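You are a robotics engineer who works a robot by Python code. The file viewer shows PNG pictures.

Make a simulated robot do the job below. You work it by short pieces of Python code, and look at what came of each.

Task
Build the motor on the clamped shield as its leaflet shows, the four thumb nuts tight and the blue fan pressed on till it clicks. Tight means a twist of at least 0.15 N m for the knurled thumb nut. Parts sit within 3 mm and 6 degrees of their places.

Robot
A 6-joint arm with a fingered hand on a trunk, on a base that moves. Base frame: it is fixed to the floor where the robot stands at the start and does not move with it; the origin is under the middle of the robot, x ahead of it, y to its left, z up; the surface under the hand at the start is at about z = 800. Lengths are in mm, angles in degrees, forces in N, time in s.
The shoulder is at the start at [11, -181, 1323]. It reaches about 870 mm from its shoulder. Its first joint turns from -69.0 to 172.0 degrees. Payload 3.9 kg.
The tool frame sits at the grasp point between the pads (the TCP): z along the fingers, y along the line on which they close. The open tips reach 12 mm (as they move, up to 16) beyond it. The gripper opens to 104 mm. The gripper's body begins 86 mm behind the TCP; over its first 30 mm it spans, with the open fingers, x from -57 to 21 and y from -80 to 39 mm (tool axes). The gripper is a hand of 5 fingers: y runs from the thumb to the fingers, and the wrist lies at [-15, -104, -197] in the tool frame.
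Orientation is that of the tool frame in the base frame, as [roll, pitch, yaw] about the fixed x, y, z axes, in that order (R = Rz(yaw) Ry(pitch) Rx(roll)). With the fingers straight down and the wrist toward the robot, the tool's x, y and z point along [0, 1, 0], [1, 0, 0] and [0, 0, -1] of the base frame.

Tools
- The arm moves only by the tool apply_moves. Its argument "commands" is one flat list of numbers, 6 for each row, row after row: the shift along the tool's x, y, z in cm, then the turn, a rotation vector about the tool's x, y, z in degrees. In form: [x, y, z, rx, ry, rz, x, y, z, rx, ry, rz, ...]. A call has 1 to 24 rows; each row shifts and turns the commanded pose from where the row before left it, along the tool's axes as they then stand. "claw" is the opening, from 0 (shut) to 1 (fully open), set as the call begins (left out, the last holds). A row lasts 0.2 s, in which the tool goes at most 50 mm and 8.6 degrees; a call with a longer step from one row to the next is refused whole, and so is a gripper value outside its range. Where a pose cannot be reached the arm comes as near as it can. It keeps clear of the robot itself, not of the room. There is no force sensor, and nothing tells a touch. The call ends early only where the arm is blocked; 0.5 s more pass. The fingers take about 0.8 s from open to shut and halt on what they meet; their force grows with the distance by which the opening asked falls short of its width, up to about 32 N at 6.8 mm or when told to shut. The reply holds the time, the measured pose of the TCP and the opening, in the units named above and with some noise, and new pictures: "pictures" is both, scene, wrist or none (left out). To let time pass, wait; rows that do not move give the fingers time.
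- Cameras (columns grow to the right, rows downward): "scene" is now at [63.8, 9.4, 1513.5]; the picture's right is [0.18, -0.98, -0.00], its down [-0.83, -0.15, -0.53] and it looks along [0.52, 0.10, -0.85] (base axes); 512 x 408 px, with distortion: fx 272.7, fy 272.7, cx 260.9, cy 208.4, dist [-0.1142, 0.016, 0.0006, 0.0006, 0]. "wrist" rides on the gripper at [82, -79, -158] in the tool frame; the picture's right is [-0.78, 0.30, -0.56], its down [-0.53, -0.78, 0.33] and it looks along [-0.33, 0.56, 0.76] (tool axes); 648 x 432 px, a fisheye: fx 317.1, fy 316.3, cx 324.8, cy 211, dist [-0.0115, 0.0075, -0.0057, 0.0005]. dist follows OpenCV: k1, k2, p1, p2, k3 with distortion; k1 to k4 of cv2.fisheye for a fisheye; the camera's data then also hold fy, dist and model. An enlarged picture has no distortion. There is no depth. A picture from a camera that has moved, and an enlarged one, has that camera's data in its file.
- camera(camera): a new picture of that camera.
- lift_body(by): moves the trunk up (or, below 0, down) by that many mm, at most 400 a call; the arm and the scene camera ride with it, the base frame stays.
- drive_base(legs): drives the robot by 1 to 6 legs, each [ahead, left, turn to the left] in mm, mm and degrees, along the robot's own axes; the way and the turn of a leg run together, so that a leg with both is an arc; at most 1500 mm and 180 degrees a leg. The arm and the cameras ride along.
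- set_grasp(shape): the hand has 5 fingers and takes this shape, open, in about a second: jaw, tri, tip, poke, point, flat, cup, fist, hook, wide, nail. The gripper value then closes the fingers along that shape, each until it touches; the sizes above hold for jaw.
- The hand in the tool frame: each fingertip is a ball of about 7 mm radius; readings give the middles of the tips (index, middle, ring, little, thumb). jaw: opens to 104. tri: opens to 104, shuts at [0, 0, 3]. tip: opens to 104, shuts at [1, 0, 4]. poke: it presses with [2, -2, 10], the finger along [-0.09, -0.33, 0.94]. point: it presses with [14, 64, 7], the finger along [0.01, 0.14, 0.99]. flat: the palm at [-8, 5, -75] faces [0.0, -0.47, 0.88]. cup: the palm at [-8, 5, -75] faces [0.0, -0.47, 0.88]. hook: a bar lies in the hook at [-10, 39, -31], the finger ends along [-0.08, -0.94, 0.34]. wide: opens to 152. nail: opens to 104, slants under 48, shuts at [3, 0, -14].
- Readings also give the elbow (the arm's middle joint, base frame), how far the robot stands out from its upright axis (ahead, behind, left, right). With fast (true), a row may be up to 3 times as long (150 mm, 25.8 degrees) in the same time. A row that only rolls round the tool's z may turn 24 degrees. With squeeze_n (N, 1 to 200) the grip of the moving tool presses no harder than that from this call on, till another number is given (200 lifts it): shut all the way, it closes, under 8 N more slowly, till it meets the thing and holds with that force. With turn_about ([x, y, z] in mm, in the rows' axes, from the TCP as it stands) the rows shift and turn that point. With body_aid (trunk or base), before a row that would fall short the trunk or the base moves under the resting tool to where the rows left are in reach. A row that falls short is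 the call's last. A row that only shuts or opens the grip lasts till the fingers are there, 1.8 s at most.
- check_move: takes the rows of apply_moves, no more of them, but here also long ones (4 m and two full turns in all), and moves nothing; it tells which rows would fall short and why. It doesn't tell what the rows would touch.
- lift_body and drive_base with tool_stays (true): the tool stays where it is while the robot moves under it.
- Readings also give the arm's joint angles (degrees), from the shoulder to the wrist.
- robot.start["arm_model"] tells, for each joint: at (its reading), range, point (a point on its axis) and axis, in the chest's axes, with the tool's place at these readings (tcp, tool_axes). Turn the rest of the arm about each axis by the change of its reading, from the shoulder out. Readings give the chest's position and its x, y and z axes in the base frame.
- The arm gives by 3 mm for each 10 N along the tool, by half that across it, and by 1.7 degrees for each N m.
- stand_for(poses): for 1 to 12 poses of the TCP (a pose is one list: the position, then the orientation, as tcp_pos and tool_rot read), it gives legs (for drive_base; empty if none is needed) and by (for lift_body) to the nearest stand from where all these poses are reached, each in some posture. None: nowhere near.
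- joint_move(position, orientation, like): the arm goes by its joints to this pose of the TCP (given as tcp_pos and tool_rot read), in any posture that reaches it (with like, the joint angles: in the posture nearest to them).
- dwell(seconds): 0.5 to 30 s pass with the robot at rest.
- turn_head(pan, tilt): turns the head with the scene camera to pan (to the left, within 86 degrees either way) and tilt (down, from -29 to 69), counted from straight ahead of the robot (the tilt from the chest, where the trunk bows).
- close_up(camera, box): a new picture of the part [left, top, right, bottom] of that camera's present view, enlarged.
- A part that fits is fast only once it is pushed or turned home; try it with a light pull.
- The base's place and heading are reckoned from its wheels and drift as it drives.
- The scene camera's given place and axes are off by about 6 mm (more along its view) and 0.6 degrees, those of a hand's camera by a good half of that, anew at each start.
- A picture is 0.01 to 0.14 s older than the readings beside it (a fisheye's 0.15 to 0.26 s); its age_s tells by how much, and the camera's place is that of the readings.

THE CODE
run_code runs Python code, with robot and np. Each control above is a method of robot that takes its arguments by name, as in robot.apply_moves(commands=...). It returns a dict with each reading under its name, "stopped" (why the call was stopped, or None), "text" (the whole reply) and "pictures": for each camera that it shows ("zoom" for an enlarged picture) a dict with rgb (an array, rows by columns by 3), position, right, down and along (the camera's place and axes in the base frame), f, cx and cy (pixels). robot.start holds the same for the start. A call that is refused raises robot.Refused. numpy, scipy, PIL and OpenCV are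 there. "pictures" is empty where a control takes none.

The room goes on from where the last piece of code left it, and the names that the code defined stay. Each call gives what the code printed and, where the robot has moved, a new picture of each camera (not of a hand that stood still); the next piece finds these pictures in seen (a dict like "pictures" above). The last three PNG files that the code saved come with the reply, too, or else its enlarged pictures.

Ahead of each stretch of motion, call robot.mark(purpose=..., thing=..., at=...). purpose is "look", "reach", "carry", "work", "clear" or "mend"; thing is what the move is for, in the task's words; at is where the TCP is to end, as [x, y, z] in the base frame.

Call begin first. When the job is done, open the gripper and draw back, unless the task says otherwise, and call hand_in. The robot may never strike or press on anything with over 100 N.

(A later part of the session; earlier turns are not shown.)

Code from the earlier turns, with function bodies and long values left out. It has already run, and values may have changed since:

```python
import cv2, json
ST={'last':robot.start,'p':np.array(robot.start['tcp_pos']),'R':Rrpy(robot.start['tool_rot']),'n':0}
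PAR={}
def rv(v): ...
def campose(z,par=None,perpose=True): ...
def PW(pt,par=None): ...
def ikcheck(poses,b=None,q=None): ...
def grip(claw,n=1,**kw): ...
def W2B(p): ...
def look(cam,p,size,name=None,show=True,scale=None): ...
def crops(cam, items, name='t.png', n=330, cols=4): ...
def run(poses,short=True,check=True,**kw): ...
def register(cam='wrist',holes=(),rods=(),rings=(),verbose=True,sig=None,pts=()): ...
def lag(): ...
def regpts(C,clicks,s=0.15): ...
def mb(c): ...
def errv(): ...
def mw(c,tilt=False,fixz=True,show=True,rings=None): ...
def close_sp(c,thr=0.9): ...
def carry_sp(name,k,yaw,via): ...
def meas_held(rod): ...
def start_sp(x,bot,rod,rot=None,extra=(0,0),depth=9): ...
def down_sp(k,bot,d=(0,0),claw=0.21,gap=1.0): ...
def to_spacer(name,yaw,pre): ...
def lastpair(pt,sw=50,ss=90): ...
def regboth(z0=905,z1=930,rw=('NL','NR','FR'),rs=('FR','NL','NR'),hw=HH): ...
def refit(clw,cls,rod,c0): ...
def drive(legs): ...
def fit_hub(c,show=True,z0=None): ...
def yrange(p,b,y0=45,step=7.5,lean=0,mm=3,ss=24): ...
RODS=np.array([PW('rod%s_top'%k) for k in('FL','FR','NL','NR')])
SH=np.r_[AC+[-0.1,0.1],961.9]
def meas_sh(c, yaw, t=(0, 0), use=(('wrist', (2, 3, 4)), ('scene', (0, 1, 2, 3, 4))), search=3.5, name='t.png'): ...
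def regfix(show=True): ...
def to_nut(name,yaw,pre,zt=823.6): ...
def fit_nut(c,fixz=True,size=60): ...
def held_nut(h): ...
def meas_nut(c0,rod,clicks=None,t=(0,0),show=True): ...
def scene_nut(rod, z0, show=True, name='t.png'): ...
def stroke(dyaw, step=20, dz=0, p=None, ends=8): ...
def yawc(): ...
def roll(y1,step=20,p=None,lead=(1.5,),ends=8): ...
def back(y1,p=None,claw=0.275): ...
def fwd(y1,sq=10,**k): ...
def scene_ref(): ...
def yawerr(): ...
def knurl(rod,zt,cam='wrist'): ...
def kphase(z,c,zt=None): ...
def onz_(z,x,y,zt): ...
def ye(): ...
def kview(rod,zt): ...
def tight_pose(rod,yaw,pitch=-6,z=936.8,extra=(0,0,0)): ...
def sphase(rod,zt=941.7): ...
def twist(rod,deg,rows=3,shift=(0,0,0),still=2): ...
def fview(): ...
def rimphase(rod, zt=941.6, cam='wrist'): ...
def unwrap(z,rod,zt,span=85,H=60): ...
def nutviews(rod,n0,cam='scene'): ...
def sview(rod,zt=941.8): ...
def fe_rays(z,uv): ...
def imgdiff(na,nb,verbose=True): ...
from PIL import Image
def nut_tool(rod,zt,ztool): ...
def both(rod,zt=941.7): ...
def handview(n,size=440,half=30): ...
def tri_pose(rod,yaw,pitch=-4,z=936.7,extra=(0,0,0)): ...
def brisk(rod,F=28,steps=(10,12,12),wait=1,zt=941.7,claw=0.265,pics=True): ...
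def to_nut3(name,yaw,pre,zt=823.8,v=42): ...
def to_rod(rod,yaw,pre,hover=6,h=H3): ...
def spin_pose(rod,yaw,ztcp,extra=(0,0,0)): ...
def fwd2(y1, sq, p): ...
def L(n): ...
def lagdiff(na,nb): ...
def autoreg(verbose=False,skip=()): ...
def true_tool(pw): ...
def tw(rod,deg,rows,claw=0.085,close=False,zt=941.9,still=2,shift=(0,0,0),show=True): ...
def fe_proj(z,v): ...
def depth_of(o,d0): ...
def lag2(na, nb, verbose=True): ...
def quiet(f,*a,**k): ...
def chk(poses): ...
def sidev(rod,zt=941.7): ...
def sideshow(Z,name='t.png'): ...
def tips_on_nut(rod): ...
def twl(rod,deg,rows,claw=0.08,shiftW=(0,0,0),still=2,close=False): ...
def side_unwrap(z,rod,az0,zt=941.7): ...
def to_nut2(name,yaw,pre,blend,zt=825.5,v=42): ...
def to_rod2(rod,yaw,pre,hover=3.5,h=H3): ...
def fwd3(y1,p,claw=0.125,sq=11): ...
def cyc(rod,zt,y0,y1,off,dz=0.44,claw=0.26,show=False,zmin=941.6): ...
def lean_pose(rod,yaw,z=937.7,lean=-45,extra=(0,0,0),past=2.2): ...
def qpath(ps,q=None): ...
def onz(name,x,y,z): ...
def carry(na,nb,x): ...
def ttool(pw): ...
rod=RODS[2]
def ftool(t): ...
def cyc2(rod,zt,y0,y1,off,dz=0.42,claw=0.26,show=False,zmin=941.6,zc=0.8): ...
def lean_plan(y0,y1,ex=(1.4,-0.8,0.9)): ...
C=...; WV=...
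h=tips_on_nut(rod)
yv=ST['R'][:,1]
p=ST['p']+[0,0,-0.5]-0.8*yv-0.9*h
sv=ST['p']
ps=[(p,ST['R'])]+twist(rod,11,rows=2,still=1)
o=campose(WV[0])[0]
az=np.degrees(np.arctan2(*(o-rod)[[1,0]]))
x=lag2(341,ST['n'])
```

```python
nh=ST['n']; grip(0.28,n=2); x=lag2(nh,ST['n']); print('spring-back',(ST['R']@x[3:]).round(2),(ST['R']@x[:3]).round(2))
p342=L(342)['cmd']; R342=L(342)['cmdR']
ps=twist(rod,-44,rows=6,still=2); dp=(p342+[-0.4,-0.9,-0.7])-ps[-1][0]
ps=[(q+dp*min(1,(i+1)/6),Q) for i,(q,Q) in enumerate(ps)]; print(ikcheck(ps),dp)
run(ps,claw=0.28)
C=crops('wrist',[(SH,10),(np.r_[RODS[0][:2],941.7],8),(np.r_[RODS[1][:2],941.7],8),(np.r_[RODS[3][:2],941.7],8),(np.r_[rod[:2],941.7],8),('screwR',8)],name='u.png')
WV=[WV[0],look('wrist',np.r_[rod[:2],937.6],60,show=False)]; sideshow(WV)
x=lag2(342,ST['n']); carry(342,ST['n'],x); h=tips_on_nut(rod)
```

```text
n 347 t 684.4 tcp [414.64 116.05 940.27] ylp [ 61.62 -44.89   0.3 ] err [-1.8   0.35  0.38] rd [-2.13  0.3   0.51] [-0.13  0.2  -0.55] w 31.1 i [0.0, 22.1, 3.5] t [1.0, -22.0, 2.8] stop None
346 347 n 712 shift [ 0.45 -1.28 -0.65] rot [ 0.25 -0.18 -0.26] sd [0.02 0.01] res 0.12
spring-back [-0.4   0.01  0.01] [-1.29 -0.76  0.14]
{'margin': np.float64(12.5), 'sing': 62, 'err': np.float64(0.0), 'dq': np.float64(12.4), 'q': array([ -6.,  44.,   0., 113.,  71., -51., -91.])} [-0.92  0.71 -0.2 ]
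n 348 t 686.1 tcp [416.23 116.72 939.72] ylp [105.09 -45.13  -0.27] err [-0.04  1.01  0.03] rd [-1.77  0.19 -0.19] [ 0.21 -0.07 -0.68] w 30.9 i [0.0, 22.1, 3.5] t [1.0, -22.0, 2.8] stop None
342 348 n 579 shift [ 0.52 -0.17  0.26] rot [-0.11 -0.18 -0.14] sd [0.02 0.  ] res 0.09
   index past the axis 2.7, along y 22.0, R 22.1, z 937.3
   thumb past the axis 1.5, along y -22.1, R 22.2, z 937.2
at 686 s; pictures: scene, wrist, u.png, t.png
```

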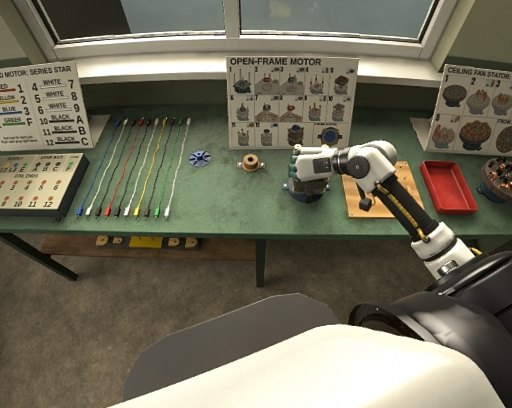

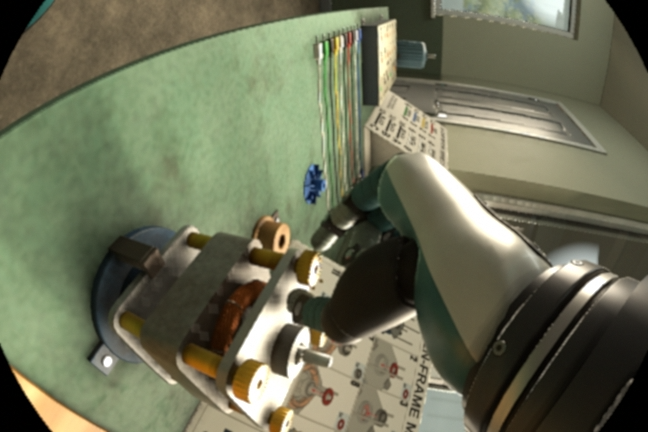

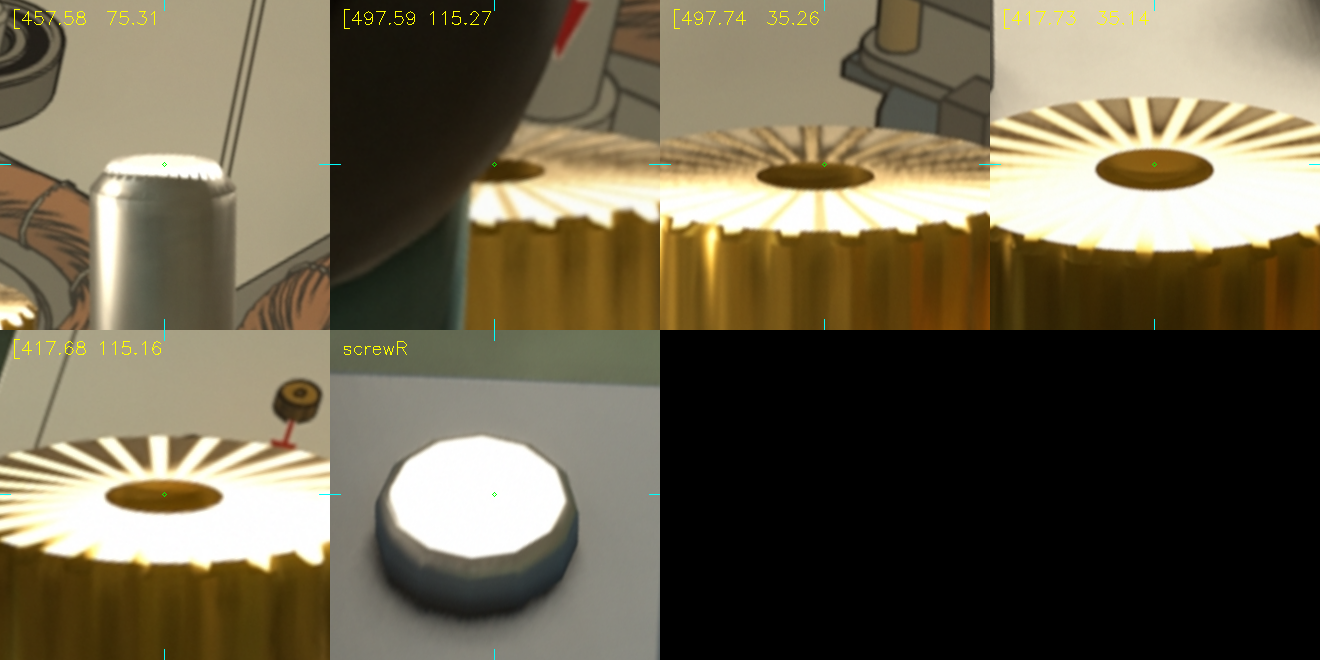

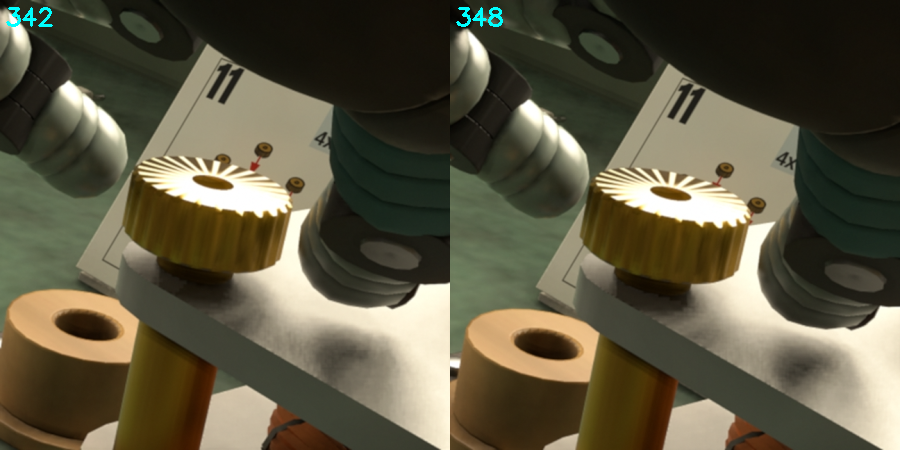

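```python
p=ST['p']+[0,0,0.3]+1.1*h
sv=ST['p']; ST['p']=p; ps=[(p,ST['R'])]+twist(rod,11,rows=2,still=1); ST['p']=sv
WV=WV[-1:]
run(ps,claw=0.08,squeeze_n=200); WV.append(look('wrist',np.r_[rod[:2],937.6],60,show=False)); tips_on_nut(rod)
x=lag2(343,ST['n']); print('lag against the free stroke',(ST['R']@x[3:]).round(2))
if ST['last']['gripper_width']>11: 
    twl(rod,11,2); x=lag2(344,ST['n']); print('lag against the free stroke',(ST['R']@x[3:]).round(2))
sideshow(WV)
Image.fromarray(cv2.resize(np.vstack([side_unwrap(z,rod,az-12) for z in WV]),None,fx=1,fy=2)).save('u.png')
```

```text
n 349 t 687.4 tcp [416.33 116.7  939.63] ylp [ 94.26 -44.71  -0.1 ] err [-0.95  0.63 -0.35] rd [-1.28 -0.17 -0.19] [ 0.05  0.29 -0.63] w 16.1 i [-0.1, 14.1, 2.6] t [0.2, -15.0, 1.9] stop None
   index past the axis 2.5, along y 14.1, R 14.4, z 937.9
   thumb past the axis 1.8, along y -15.0, R 15.1, z 938.1
343 349 n 713 shift [ 0.65 -0.24  0.17] rot [-0.05  0.47  0.17] sd [0.02 0.  ] res 0.08
lag against the free stroke [ 0.11  0.48 -0.09]
n 350 t 688.4 tcp [416.27 117.57 939.87] ylp [ 83.5  -44.92   0.09] err [-0.94  1.58 -0.11] rd [-1.11 -0.09 -0.29] [-0.06  0.08 -0.53] w 16.0 i [-0.1, 14.1, 2.6] t [0.2, -15.0, 1.9] stop None
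   tips [[-0.1, 14.1, 2.6], [0.2, -15.0, 1.9]] ye [-0.53 -0.57]
   index past the axis 2.4, along y 15.1, R 15.3, z 938.1
   thumb past the axis 1.7, along y -14.0, R 14.1, z 938.4
344 350 n 729 shift [ 0.63 -0.68  0.44] rot [-0.15  0.01  0.07] sd [0.01 0.  ] res 0.08
lag against the free stroke [ 0.16 -0.01  0.06]
at 688 s; pictures: scene, wrist, t.png, u.png
```

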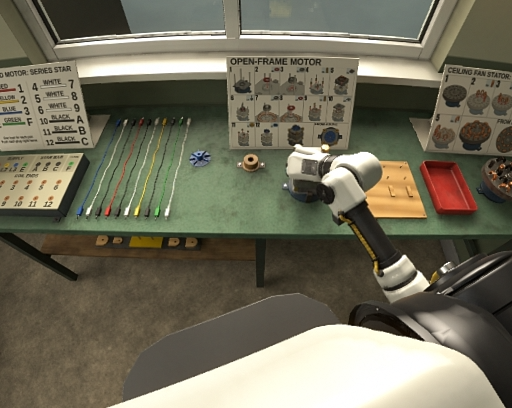

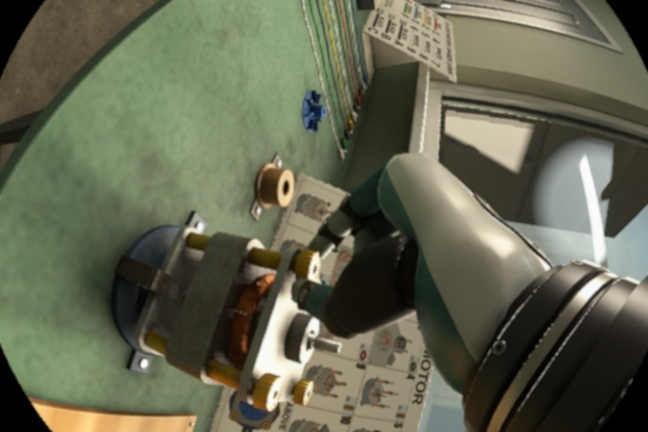

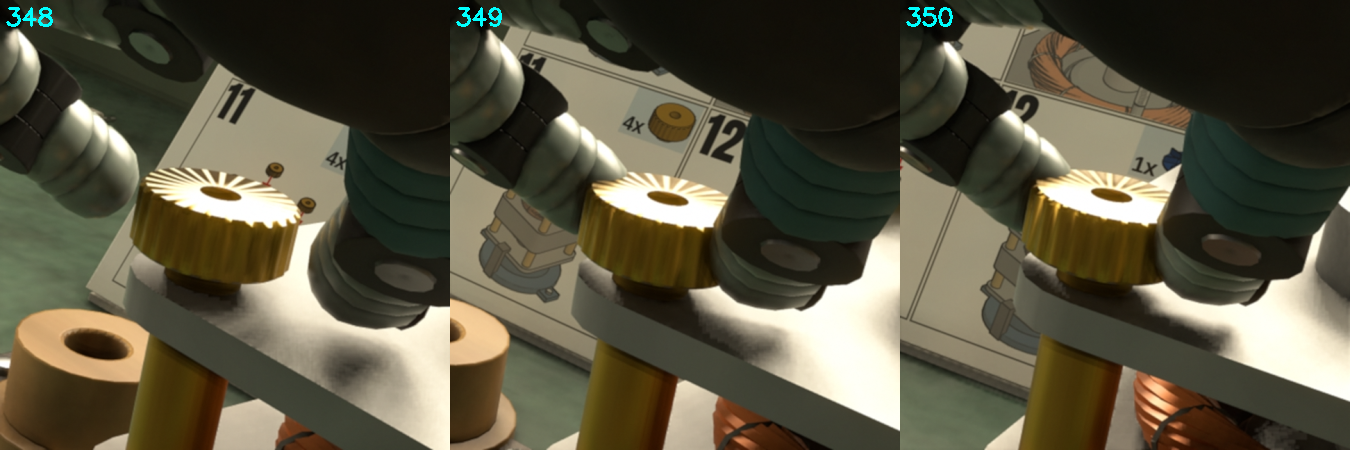

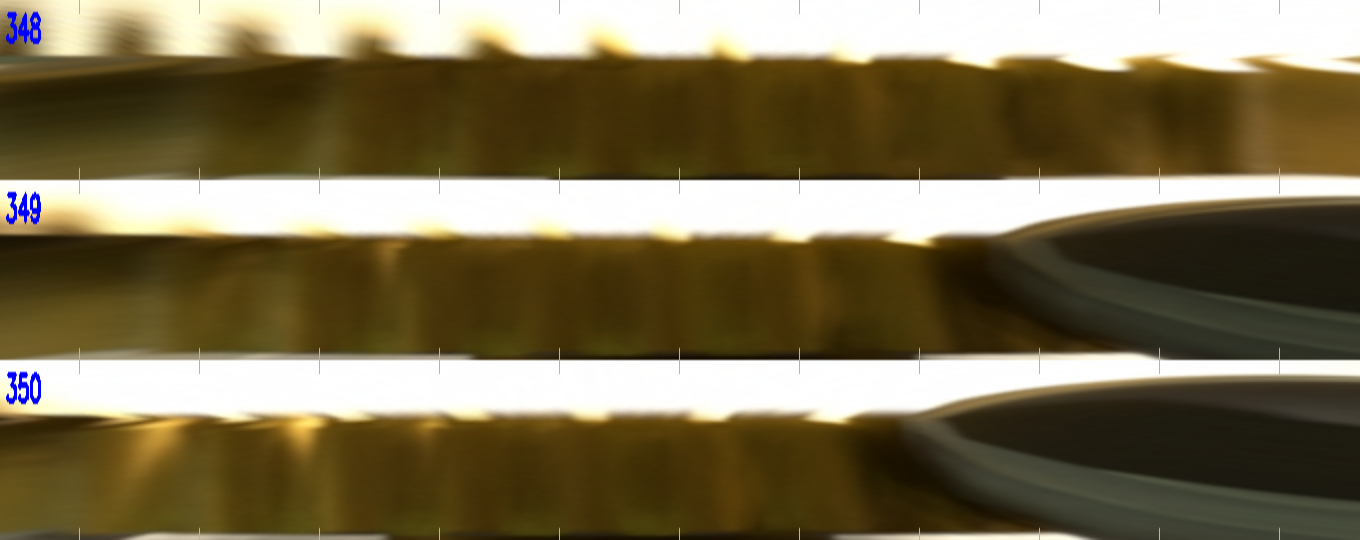

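```python
twl(rod,11,2,still=1); x=lag2(345,ST['n']); print('lag against the free stroke',(ST['R']@x[3:]).round(2))
if ST['last']['gripper_width']>11: 
    twl(rod,11,2); x=lag2(346,ST['n']); print('lag against the free stroke',(ST['R']@x[3:]).round(2)); x=lag2(347,ST['n']); print('lag against the open hand',(ST['R']@x[3:]).round(2))
sideshow(WV[-3:])
Image.fromarray(cv2.resize(np.vstack([side_unwrap(z,rod,az-33) for z in WV[-3:]]),None,fx=1,fy=2)).save('u.png')
```

```text
n 351 t 689.2 tcp [416.42 116.16 940.19] ylp [ 72.11 -44.47  -0.2 ] err [-0.8   0.27  0.21] rd [-1.22  0.21 -0.09] [ 0.29  0.47 -0.7 ] w 16.0 i [-0.1, 14.1, 2.6] t [0.2, -15.0, 1.9] stop None
   tips [[-0.1, 14.1, 2.6], [0.2, -15.0, 1.9]] ye [-0.7  -0.69]
   index past the axis 2.7, along y 13.9, R 14.2, z 938.4
   thumb past the axis 2.0, along y -15.2, R 15.3, z 938.7
345 351 n 744 shift [ 0.36 -0.61  0.3 ] rot [0.37 0.18 0.21] sd [0.02 0.  ] res 0.09
lag against the free stroke [-0.06  0.2  -0.41]
n 352 t 690.1 tcp [417.39 116.13 939.38] ylp [ 61.31 -44.53   0.02] err [ 0.27  0.32 -0.61] rd [-1.02  0.4  -0.19] [ 0.21  0.42 -0.65] w 16.0 i [-0.1, 14.1, 2.6] t [0.2, -15.0, 1.9] stop None
   tips [[-0.1, 14.1, 2.6], [0.2, -15.0, 1.9]] ye [-0.65 -0.66]
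   index past the axis 3.6, along y 14.5, R 14.9, z 937.6
   thumb past the axis 2.9, along y -14.6, R 14.9, z 937.9
346 352 n 790 shift [ 0.62 -0.33 -0.03] rot [-0.12 -0.02 -0.32] sd [0.02 0.  ] res 0.09
lag against the free stroke [-0.13  0.05  0.31]
347 352 n 681 shift [0.17 0.91 0.6 ] rot [-0.37  0.17 -0.05] sd [0.02 0.01] res 0.11
lag against the open hand [0.28 0.04 0.29]
at 690 s; pictures: scene, wrist, t.png, u.png
```

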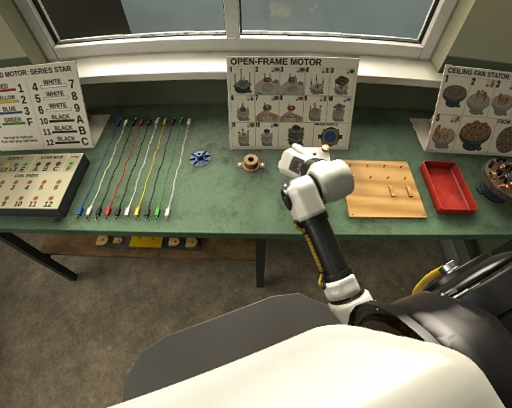

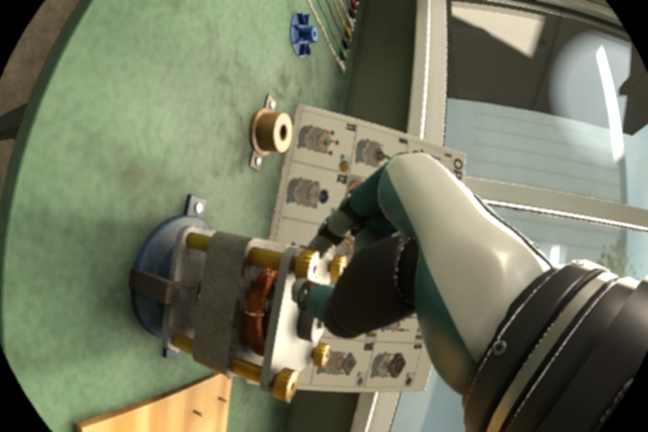

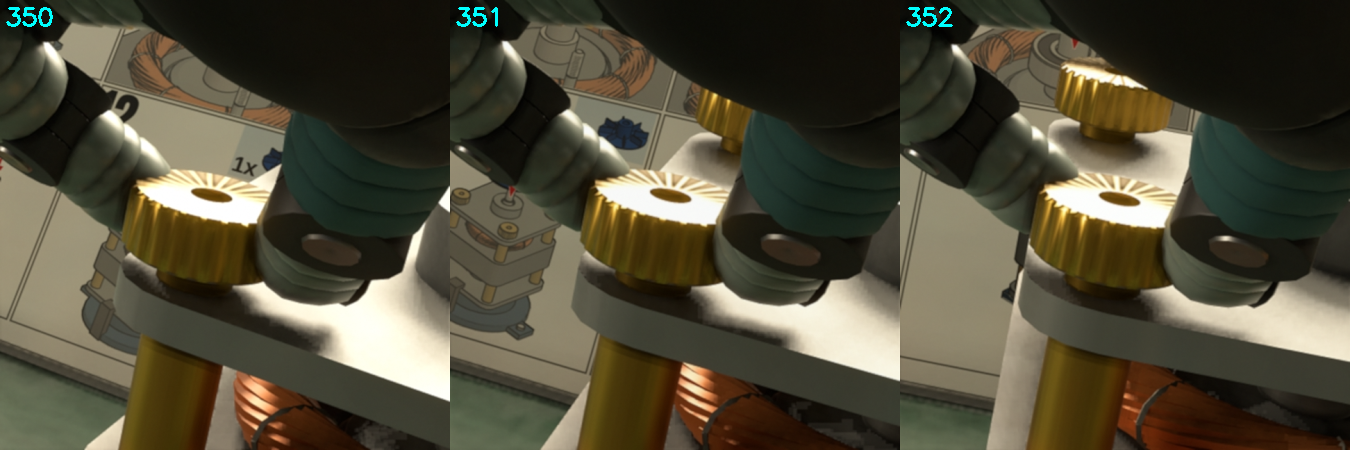

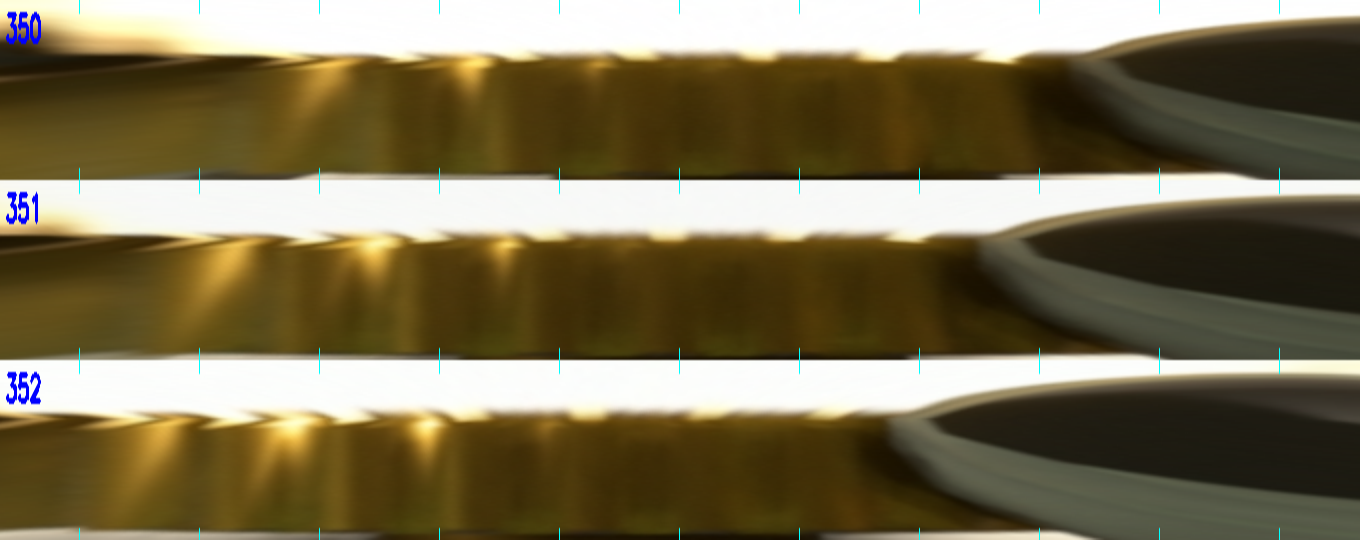

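```python
for dg in (10,9,8,7):
    ps=twist(rod,dg,rows=2,still=2); c=ikcheck(ps); t=chk(ps); print(dg,c['margin'],t[:60])
    if c['margin']>=0.5 and t.startswith('every'): break
twl(rod,dg,2); sideshow(WV[-3:])
nh=ST['n']; grip(0.28,n=2); x=lag2(nh,ST['n']); print('spring-back',(ST['R']@x[3:]).round(2),(ST['R']@x[:3]).round(2))
WV.append(look('wrist',np.r_[rod[:2],937.6],60,show=False))
Image.fromarray(cv2.resize(np.vstack([side_unwrap(z,rod,az-45) for z in WV[-3:]]),None,fx=1,fy=2)).save('u.png')
```

```text
10 0.4 every row is in reach
fingertips at the last pose, as now be
9 1.0 every row is in reach
fingertips at the last pose, as now be
n 353 t 691.0 tcp [416.54 115.66 939.79] ylp [ 52.37 -44.84  -0.19] err [-0.49  0.02 -0.2 ] rd [-0.44  0.36 -0.49] [ 0.2   0.05 -0.45] w 16.1 i [1.3, 14.0, 2.4] t [-0.7, -14.9, 1.8] stop None
   tips [[1.3, 14.0, 2.4], [-0.7, -14.9, 1.8]] ye [-0.45 -0.59]
   index past the axis 2.0, along y 13.8, R 13.9, z 937.2
   thumb past the axis 3.0, along y -15.1, R 15.4, z 939.0
n 354 t 692.6 tcp [415.14 116.67 941.29] ylp [ 52.38 -44.98  -0.07] err [-1.89  1.02  1.3 ] rd [-0.94  0.36  1.01] [ 0.05 -0.01 -0.53] w 32.4 i [0.3, 23.1, 4.9] t [0.7, -22.5, 2.6] stop None
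353 354 n 821 shift [ 0.3  -0.36 -1.21] rot [0.2  0.07 0.15] sd [0.02 0.  ] res 0.09
spring-back [ 0.01  0.08 -0.25] [-1.07  0.36  0.65]
at 693 s; pictures: scene, wrist, t.png, u.png
```

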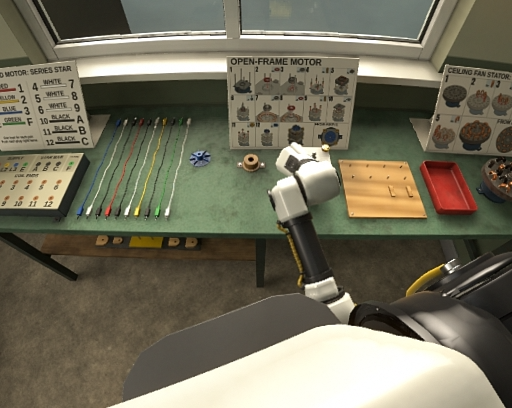

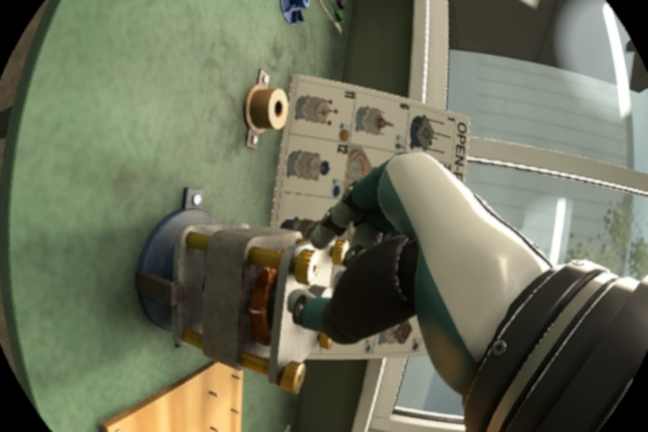

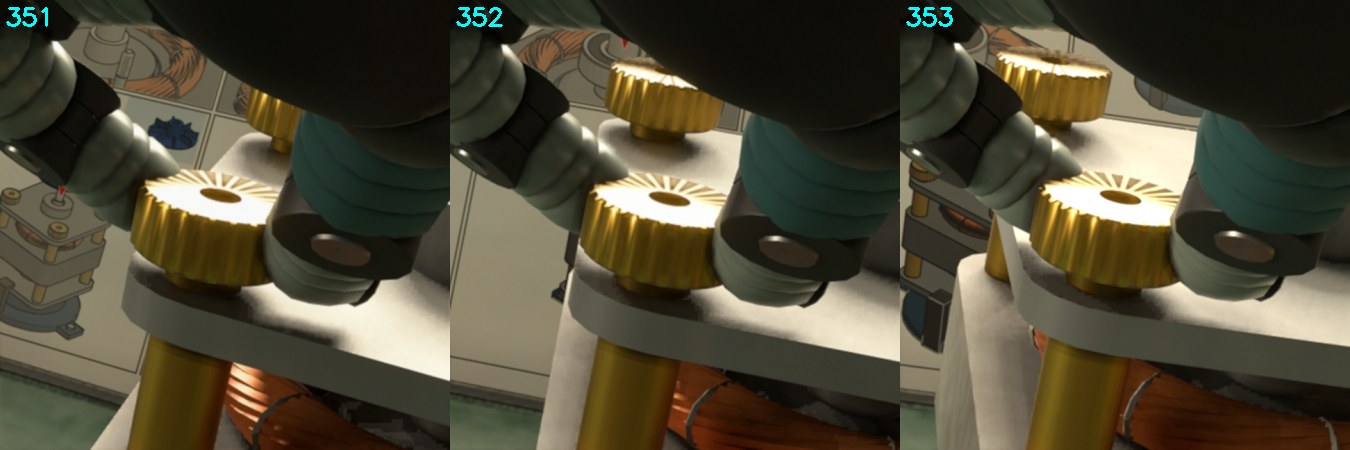

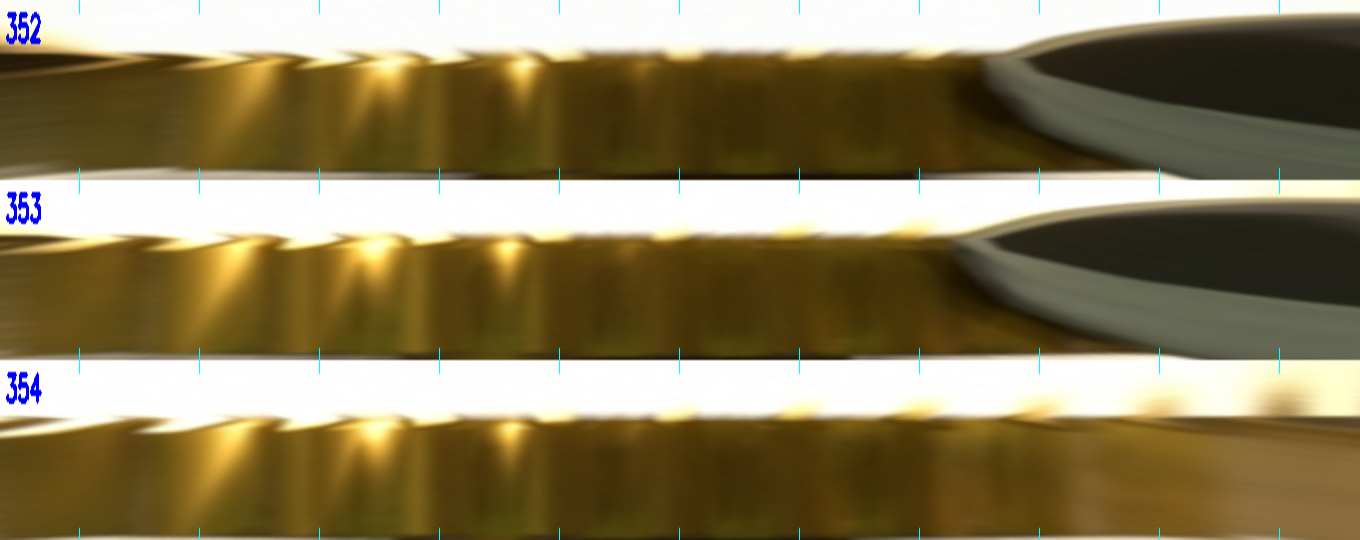

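```python
p350=L(350)['cmd']
ps=twist(rod,-36,rows=5,still=2); dp=(p350+[0.1,0,0.2])-ps[-1][0]
ps=[(q+dp*min(1,(i+1)/5),Q) for i,(q,Q) in enumerate(ps)]; print(ikcheck(ps),dp)
run(ps,claw=0.28)
C=crops('wrist',[(SH,10),(np.r_[RODS[1][:2],941.7],8),(np.r_[RODS[3][:2],941.7],8),(np.r_[rod[:2],941.7],8),('screwR',8),('screwL',8)],name='u.png')
WV=[look('wrist',np.r_[rod[:2],937.6],60,show=False)]; sideshow(WV)
```

```text
{'margin': np.float64(5.6), 'sing': 70, 'err': np.float64(0.0), 'dq': np.float64(11.4), 'q': array([ -8.,  32.,   0., 118.,  42., -51., -70.])} [0.09 0.33 0.2 ]
n 355 t 694.3 tcp [416.43 118.33 940.14] ylp [ 88.67 -44.86   0.32] err [-0.88  2.34 -0.05] rd [-1.01  1.81  0.41] [-0.23  0.15 -0.52] w 32.5 i [1.3, 21.7, 4.5] t [0.2, -22.0, 3.6] stop None
at 694 s; pictures: scene, wrist, u.png, t.png
```

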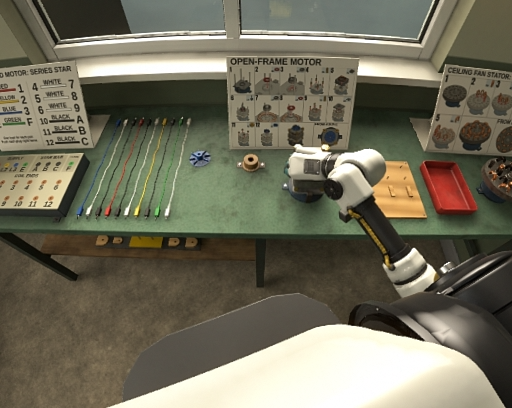

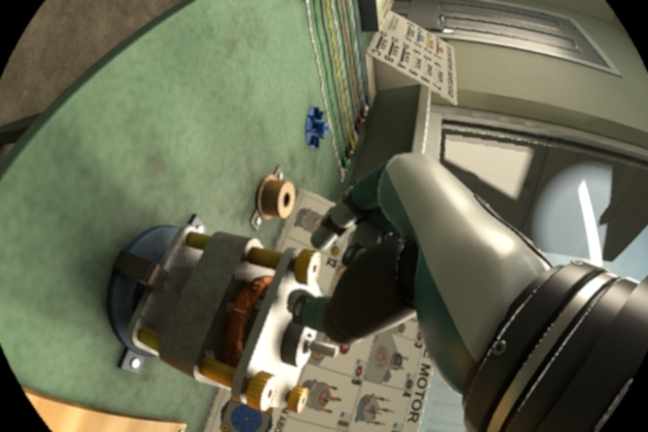

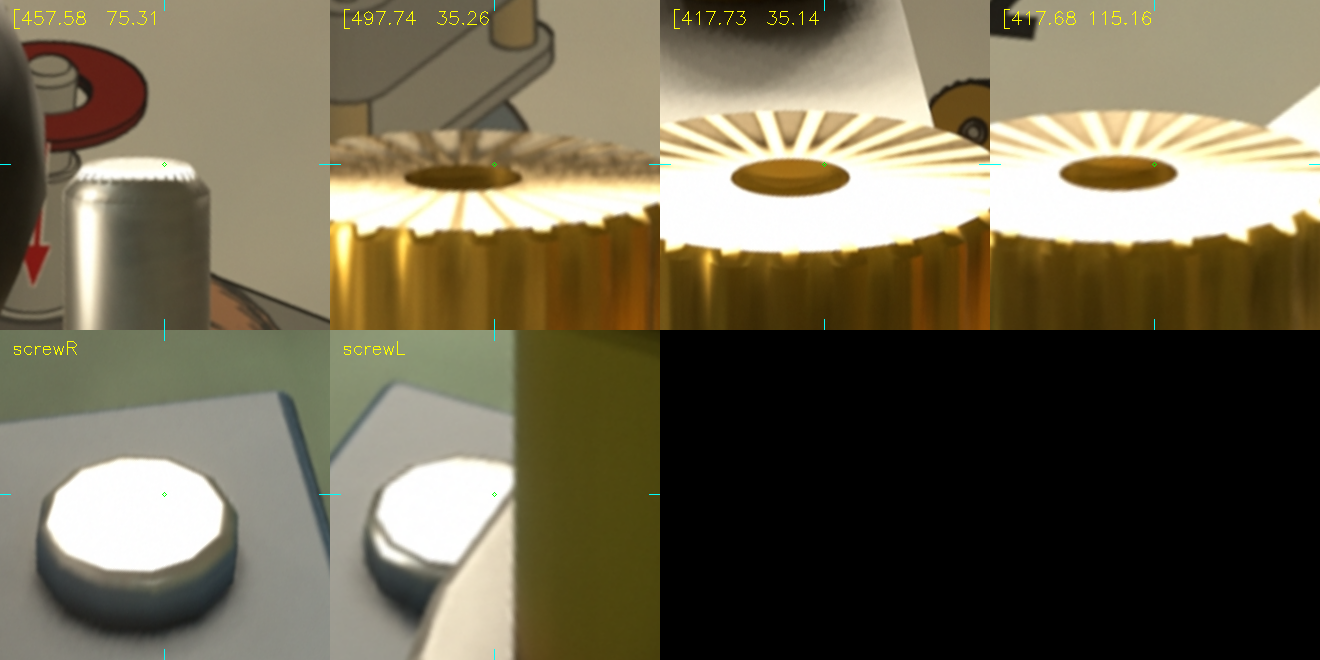

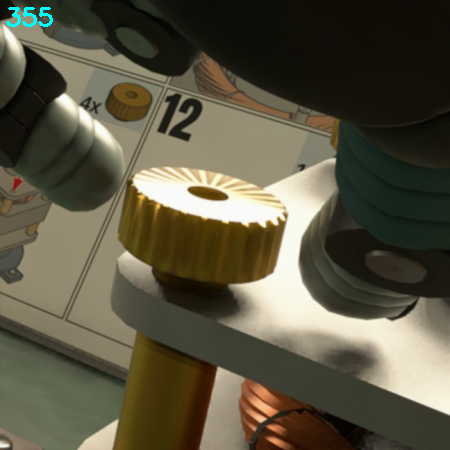

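```python
register('wrist',pts=regpts(C,[(135,168),(463,177),(790,177),(1118,173),(137,515)]),sig=[1.5,1.5,1.5,.3,.3,.3]); h=tips_on_nut(rod)
d=PAR['p:wrist:%d'%ST['n']]; Rt=rv(d[3:])@ST['Rm']; mid=ST['pm']+d[:3]+Rt@np.array([0.3,-0.4,3.5]); v=mid-W2B(np.r_[rod[:2],937.9]); print('mid',v@h,v@Rt[:,1],v[2])
sh=(3.4-v@h)*h-(v@Rt[:,1])*Rt[:,1]-[0,0,v[2]]; print(sh)
if np.linalg.norm(sh)<2.0:
    p=ST['p']+sh; sv=ST['p']; ST['p']=p; ps=[(p,ST['R'])]+twist(rod,11,rows=2,still=2); ST['p']=sv
    run(ps,claw=0.08,squeeze_n=200); WV.append(look('wrist',np.r_[rod[:2],937.6],60,show=False)); tips_on_nut(rod); print(ST['last']['fingertips'][0],ST['last']['fingertips'][4])
    if ST['last']['gripper_width']>11: twl(rod,11,2)
    sideshow(WV)
    Image.fromarray(cv2.resize(np.vstack([side_unwrap(z,rod,az-28) for z in WV]),None,fx=1,fy=2)).save('u.png')
```

```text
reg wrist [ 0.65 -1.69  0.39  0.05 -0.03  0.09] res [-1.65 -0.04  0.41  0.07  0.07  0.26  0.4  -0.14  0.04 -0.05]
   index past the axis 3.6, along y 21.7, R 22.0, z 936.4
   thumb past the axis 3.8, along y -22.0, R 22.3, z 937.9
mid 3.645069210598894 -0.35199472652035435 -0.06173470210205778
[-0.24  0.36  0.06]
n 356 t 696.0 tcp [418.2  117.56 939.16] ylp [ 77.43 -44.62  -0.  ] err [ 0.87  1.37 -1.09] rd [-0.44  0.71 -0.15] [ 0.08  0.37 -0.53] w 16.7 i [1.5, 13.9, 2.9] t [-1.0, -15.2, 2.1] stop None
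   index past the axis 3.2, along y 15.4, R 15.7, z 936.0
   thumb past the axis 4.4, along y -13.7, R 14.4, z 938.4
[1.5, 13.9, 2.9] [-1.0, -15.2, 2.1]
n 357 t 696.9 tcp [417.98 114.58 939.57] ylp [ 66.5  -44.88   0.06] err [ 0.56 -1.25 -0.68] rd [-1.32 -1.92 -0.55] [ 0.01  0.13 -0.5 ] w 16.6 i [1.5, 13.9, 2.9] t [-1.6, -14.7, 2.3] stop None
   tips [[1.5, 13.9, 2.9], [-1.6, -14.7, 2.3]] ye [-0.5  -0.36]
   index past the axis 3.9, along y 12.9, R 13.5, z 936.4
   thumb past the axis 5.7, along y -15.7, R 16.7, z 939.1
at 697 s; pictures: scene, wrist, t.png, u.png
```

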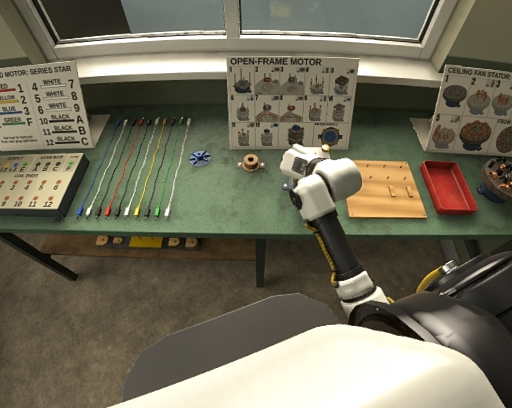

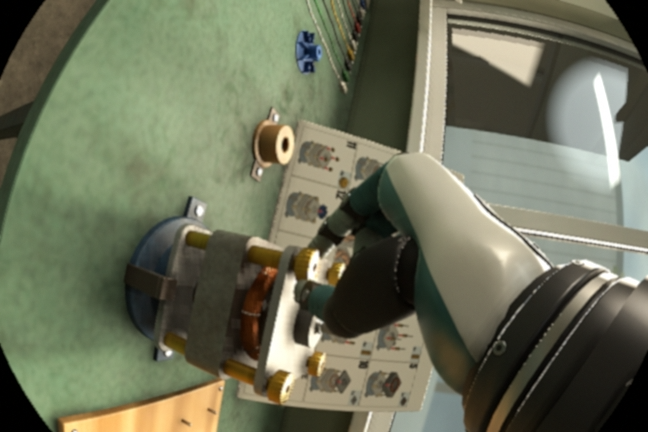

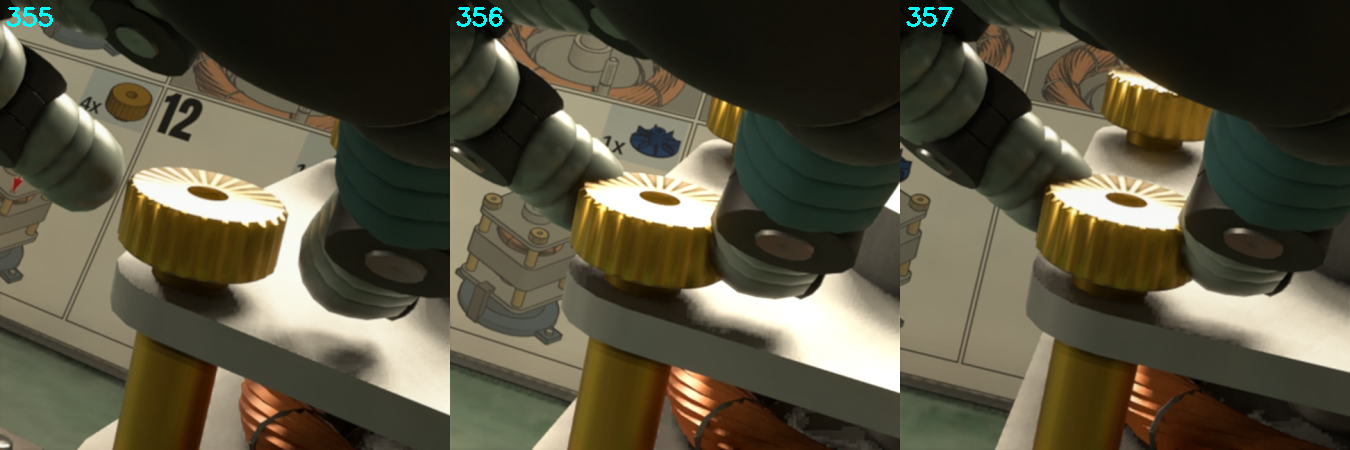

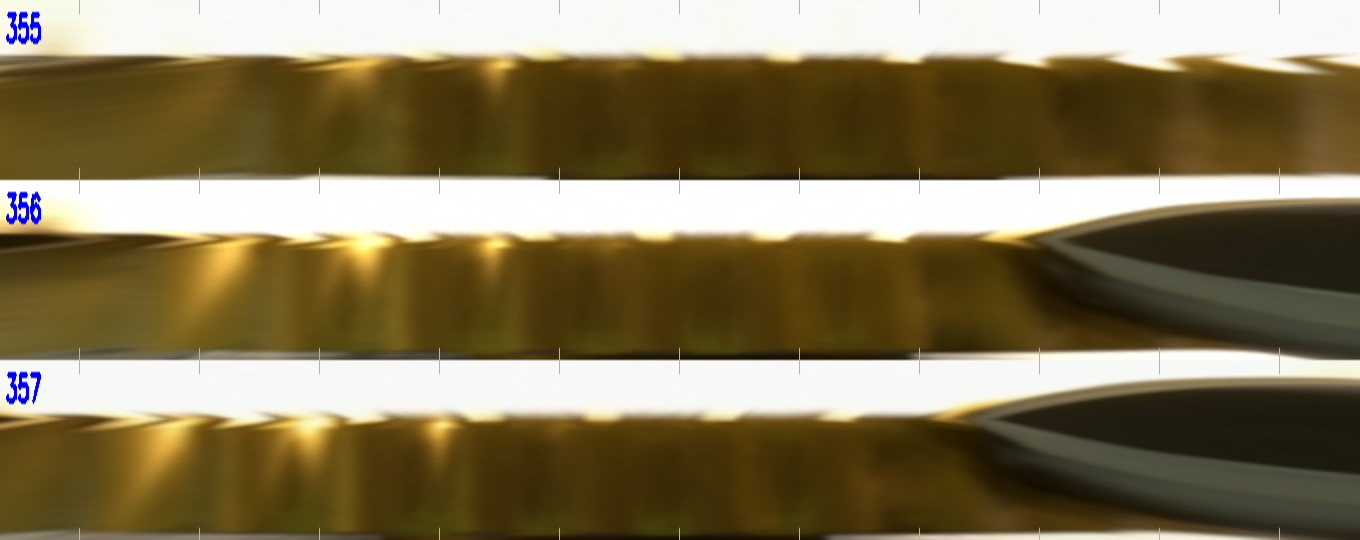

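```python
twl(rod,12,2); sideshow(WV[-3:])
nh=ST['n']; grip(0.30,n=2); x=lag2(nh,ST['n']); print('spring-back',(ST['R']@x[3:]).round(2),(ST['R']@x[:3]).round(2))
WV.append(look('wrist',np.r_[rod[:2],937.6],60,show=False))
Image.fromarray(cv2.resize(np.vstack([side_unwrap(z,rod,az-45) for z in WV[-3:]]),None,fx=1,fy=2)).save('u.png')
```

```text
n 358 t 697.8 tcp [419.16 114.32 939.71] ylp [ 54.74 -44.89   0.25] err [ 2.27 -1.28 -0.53] rd [-0.8  -1.9  -0.55] [-0.08  0.19 -0.39] w 16.3 i [1.5, 13.9, 2.9] t [-1.7, -15.2, 2.0] stop None
   tips [[1.5, 13.9, 2.9], [-1.7, -15.2, 2.0]] ye [-0.39 -0.23]
   index past the axis 5.1, along y 14.0, R 14.9, z 936.6
   thumb past the axis 6.8, along y -15.1, R 16.5, z 939.5
n 359 t 699.4 tcp [415.68 116.56 940.94] ylp [ 54.63 -44.78   0.4 ] err [-1.22  0.96  0.69] rd [-1.2   0.4   0.95] [-0.11  0.35 -0.61] w 33.9 i [-0.4, 23.2, 4.8] t [-0.6, -24.3, 3.3] stop None
358 359 n 795 shift [ 0.46 -0.36 -2.13] rot [ 0.49 -0.03  0.41] sd [0.02 0.01] res 0.10
spring-back [-0.07  0.01 -0.63] [-1.71  0.76  1.18]
at 699 s; pictures: scene, wrist, t.png, u.png
```

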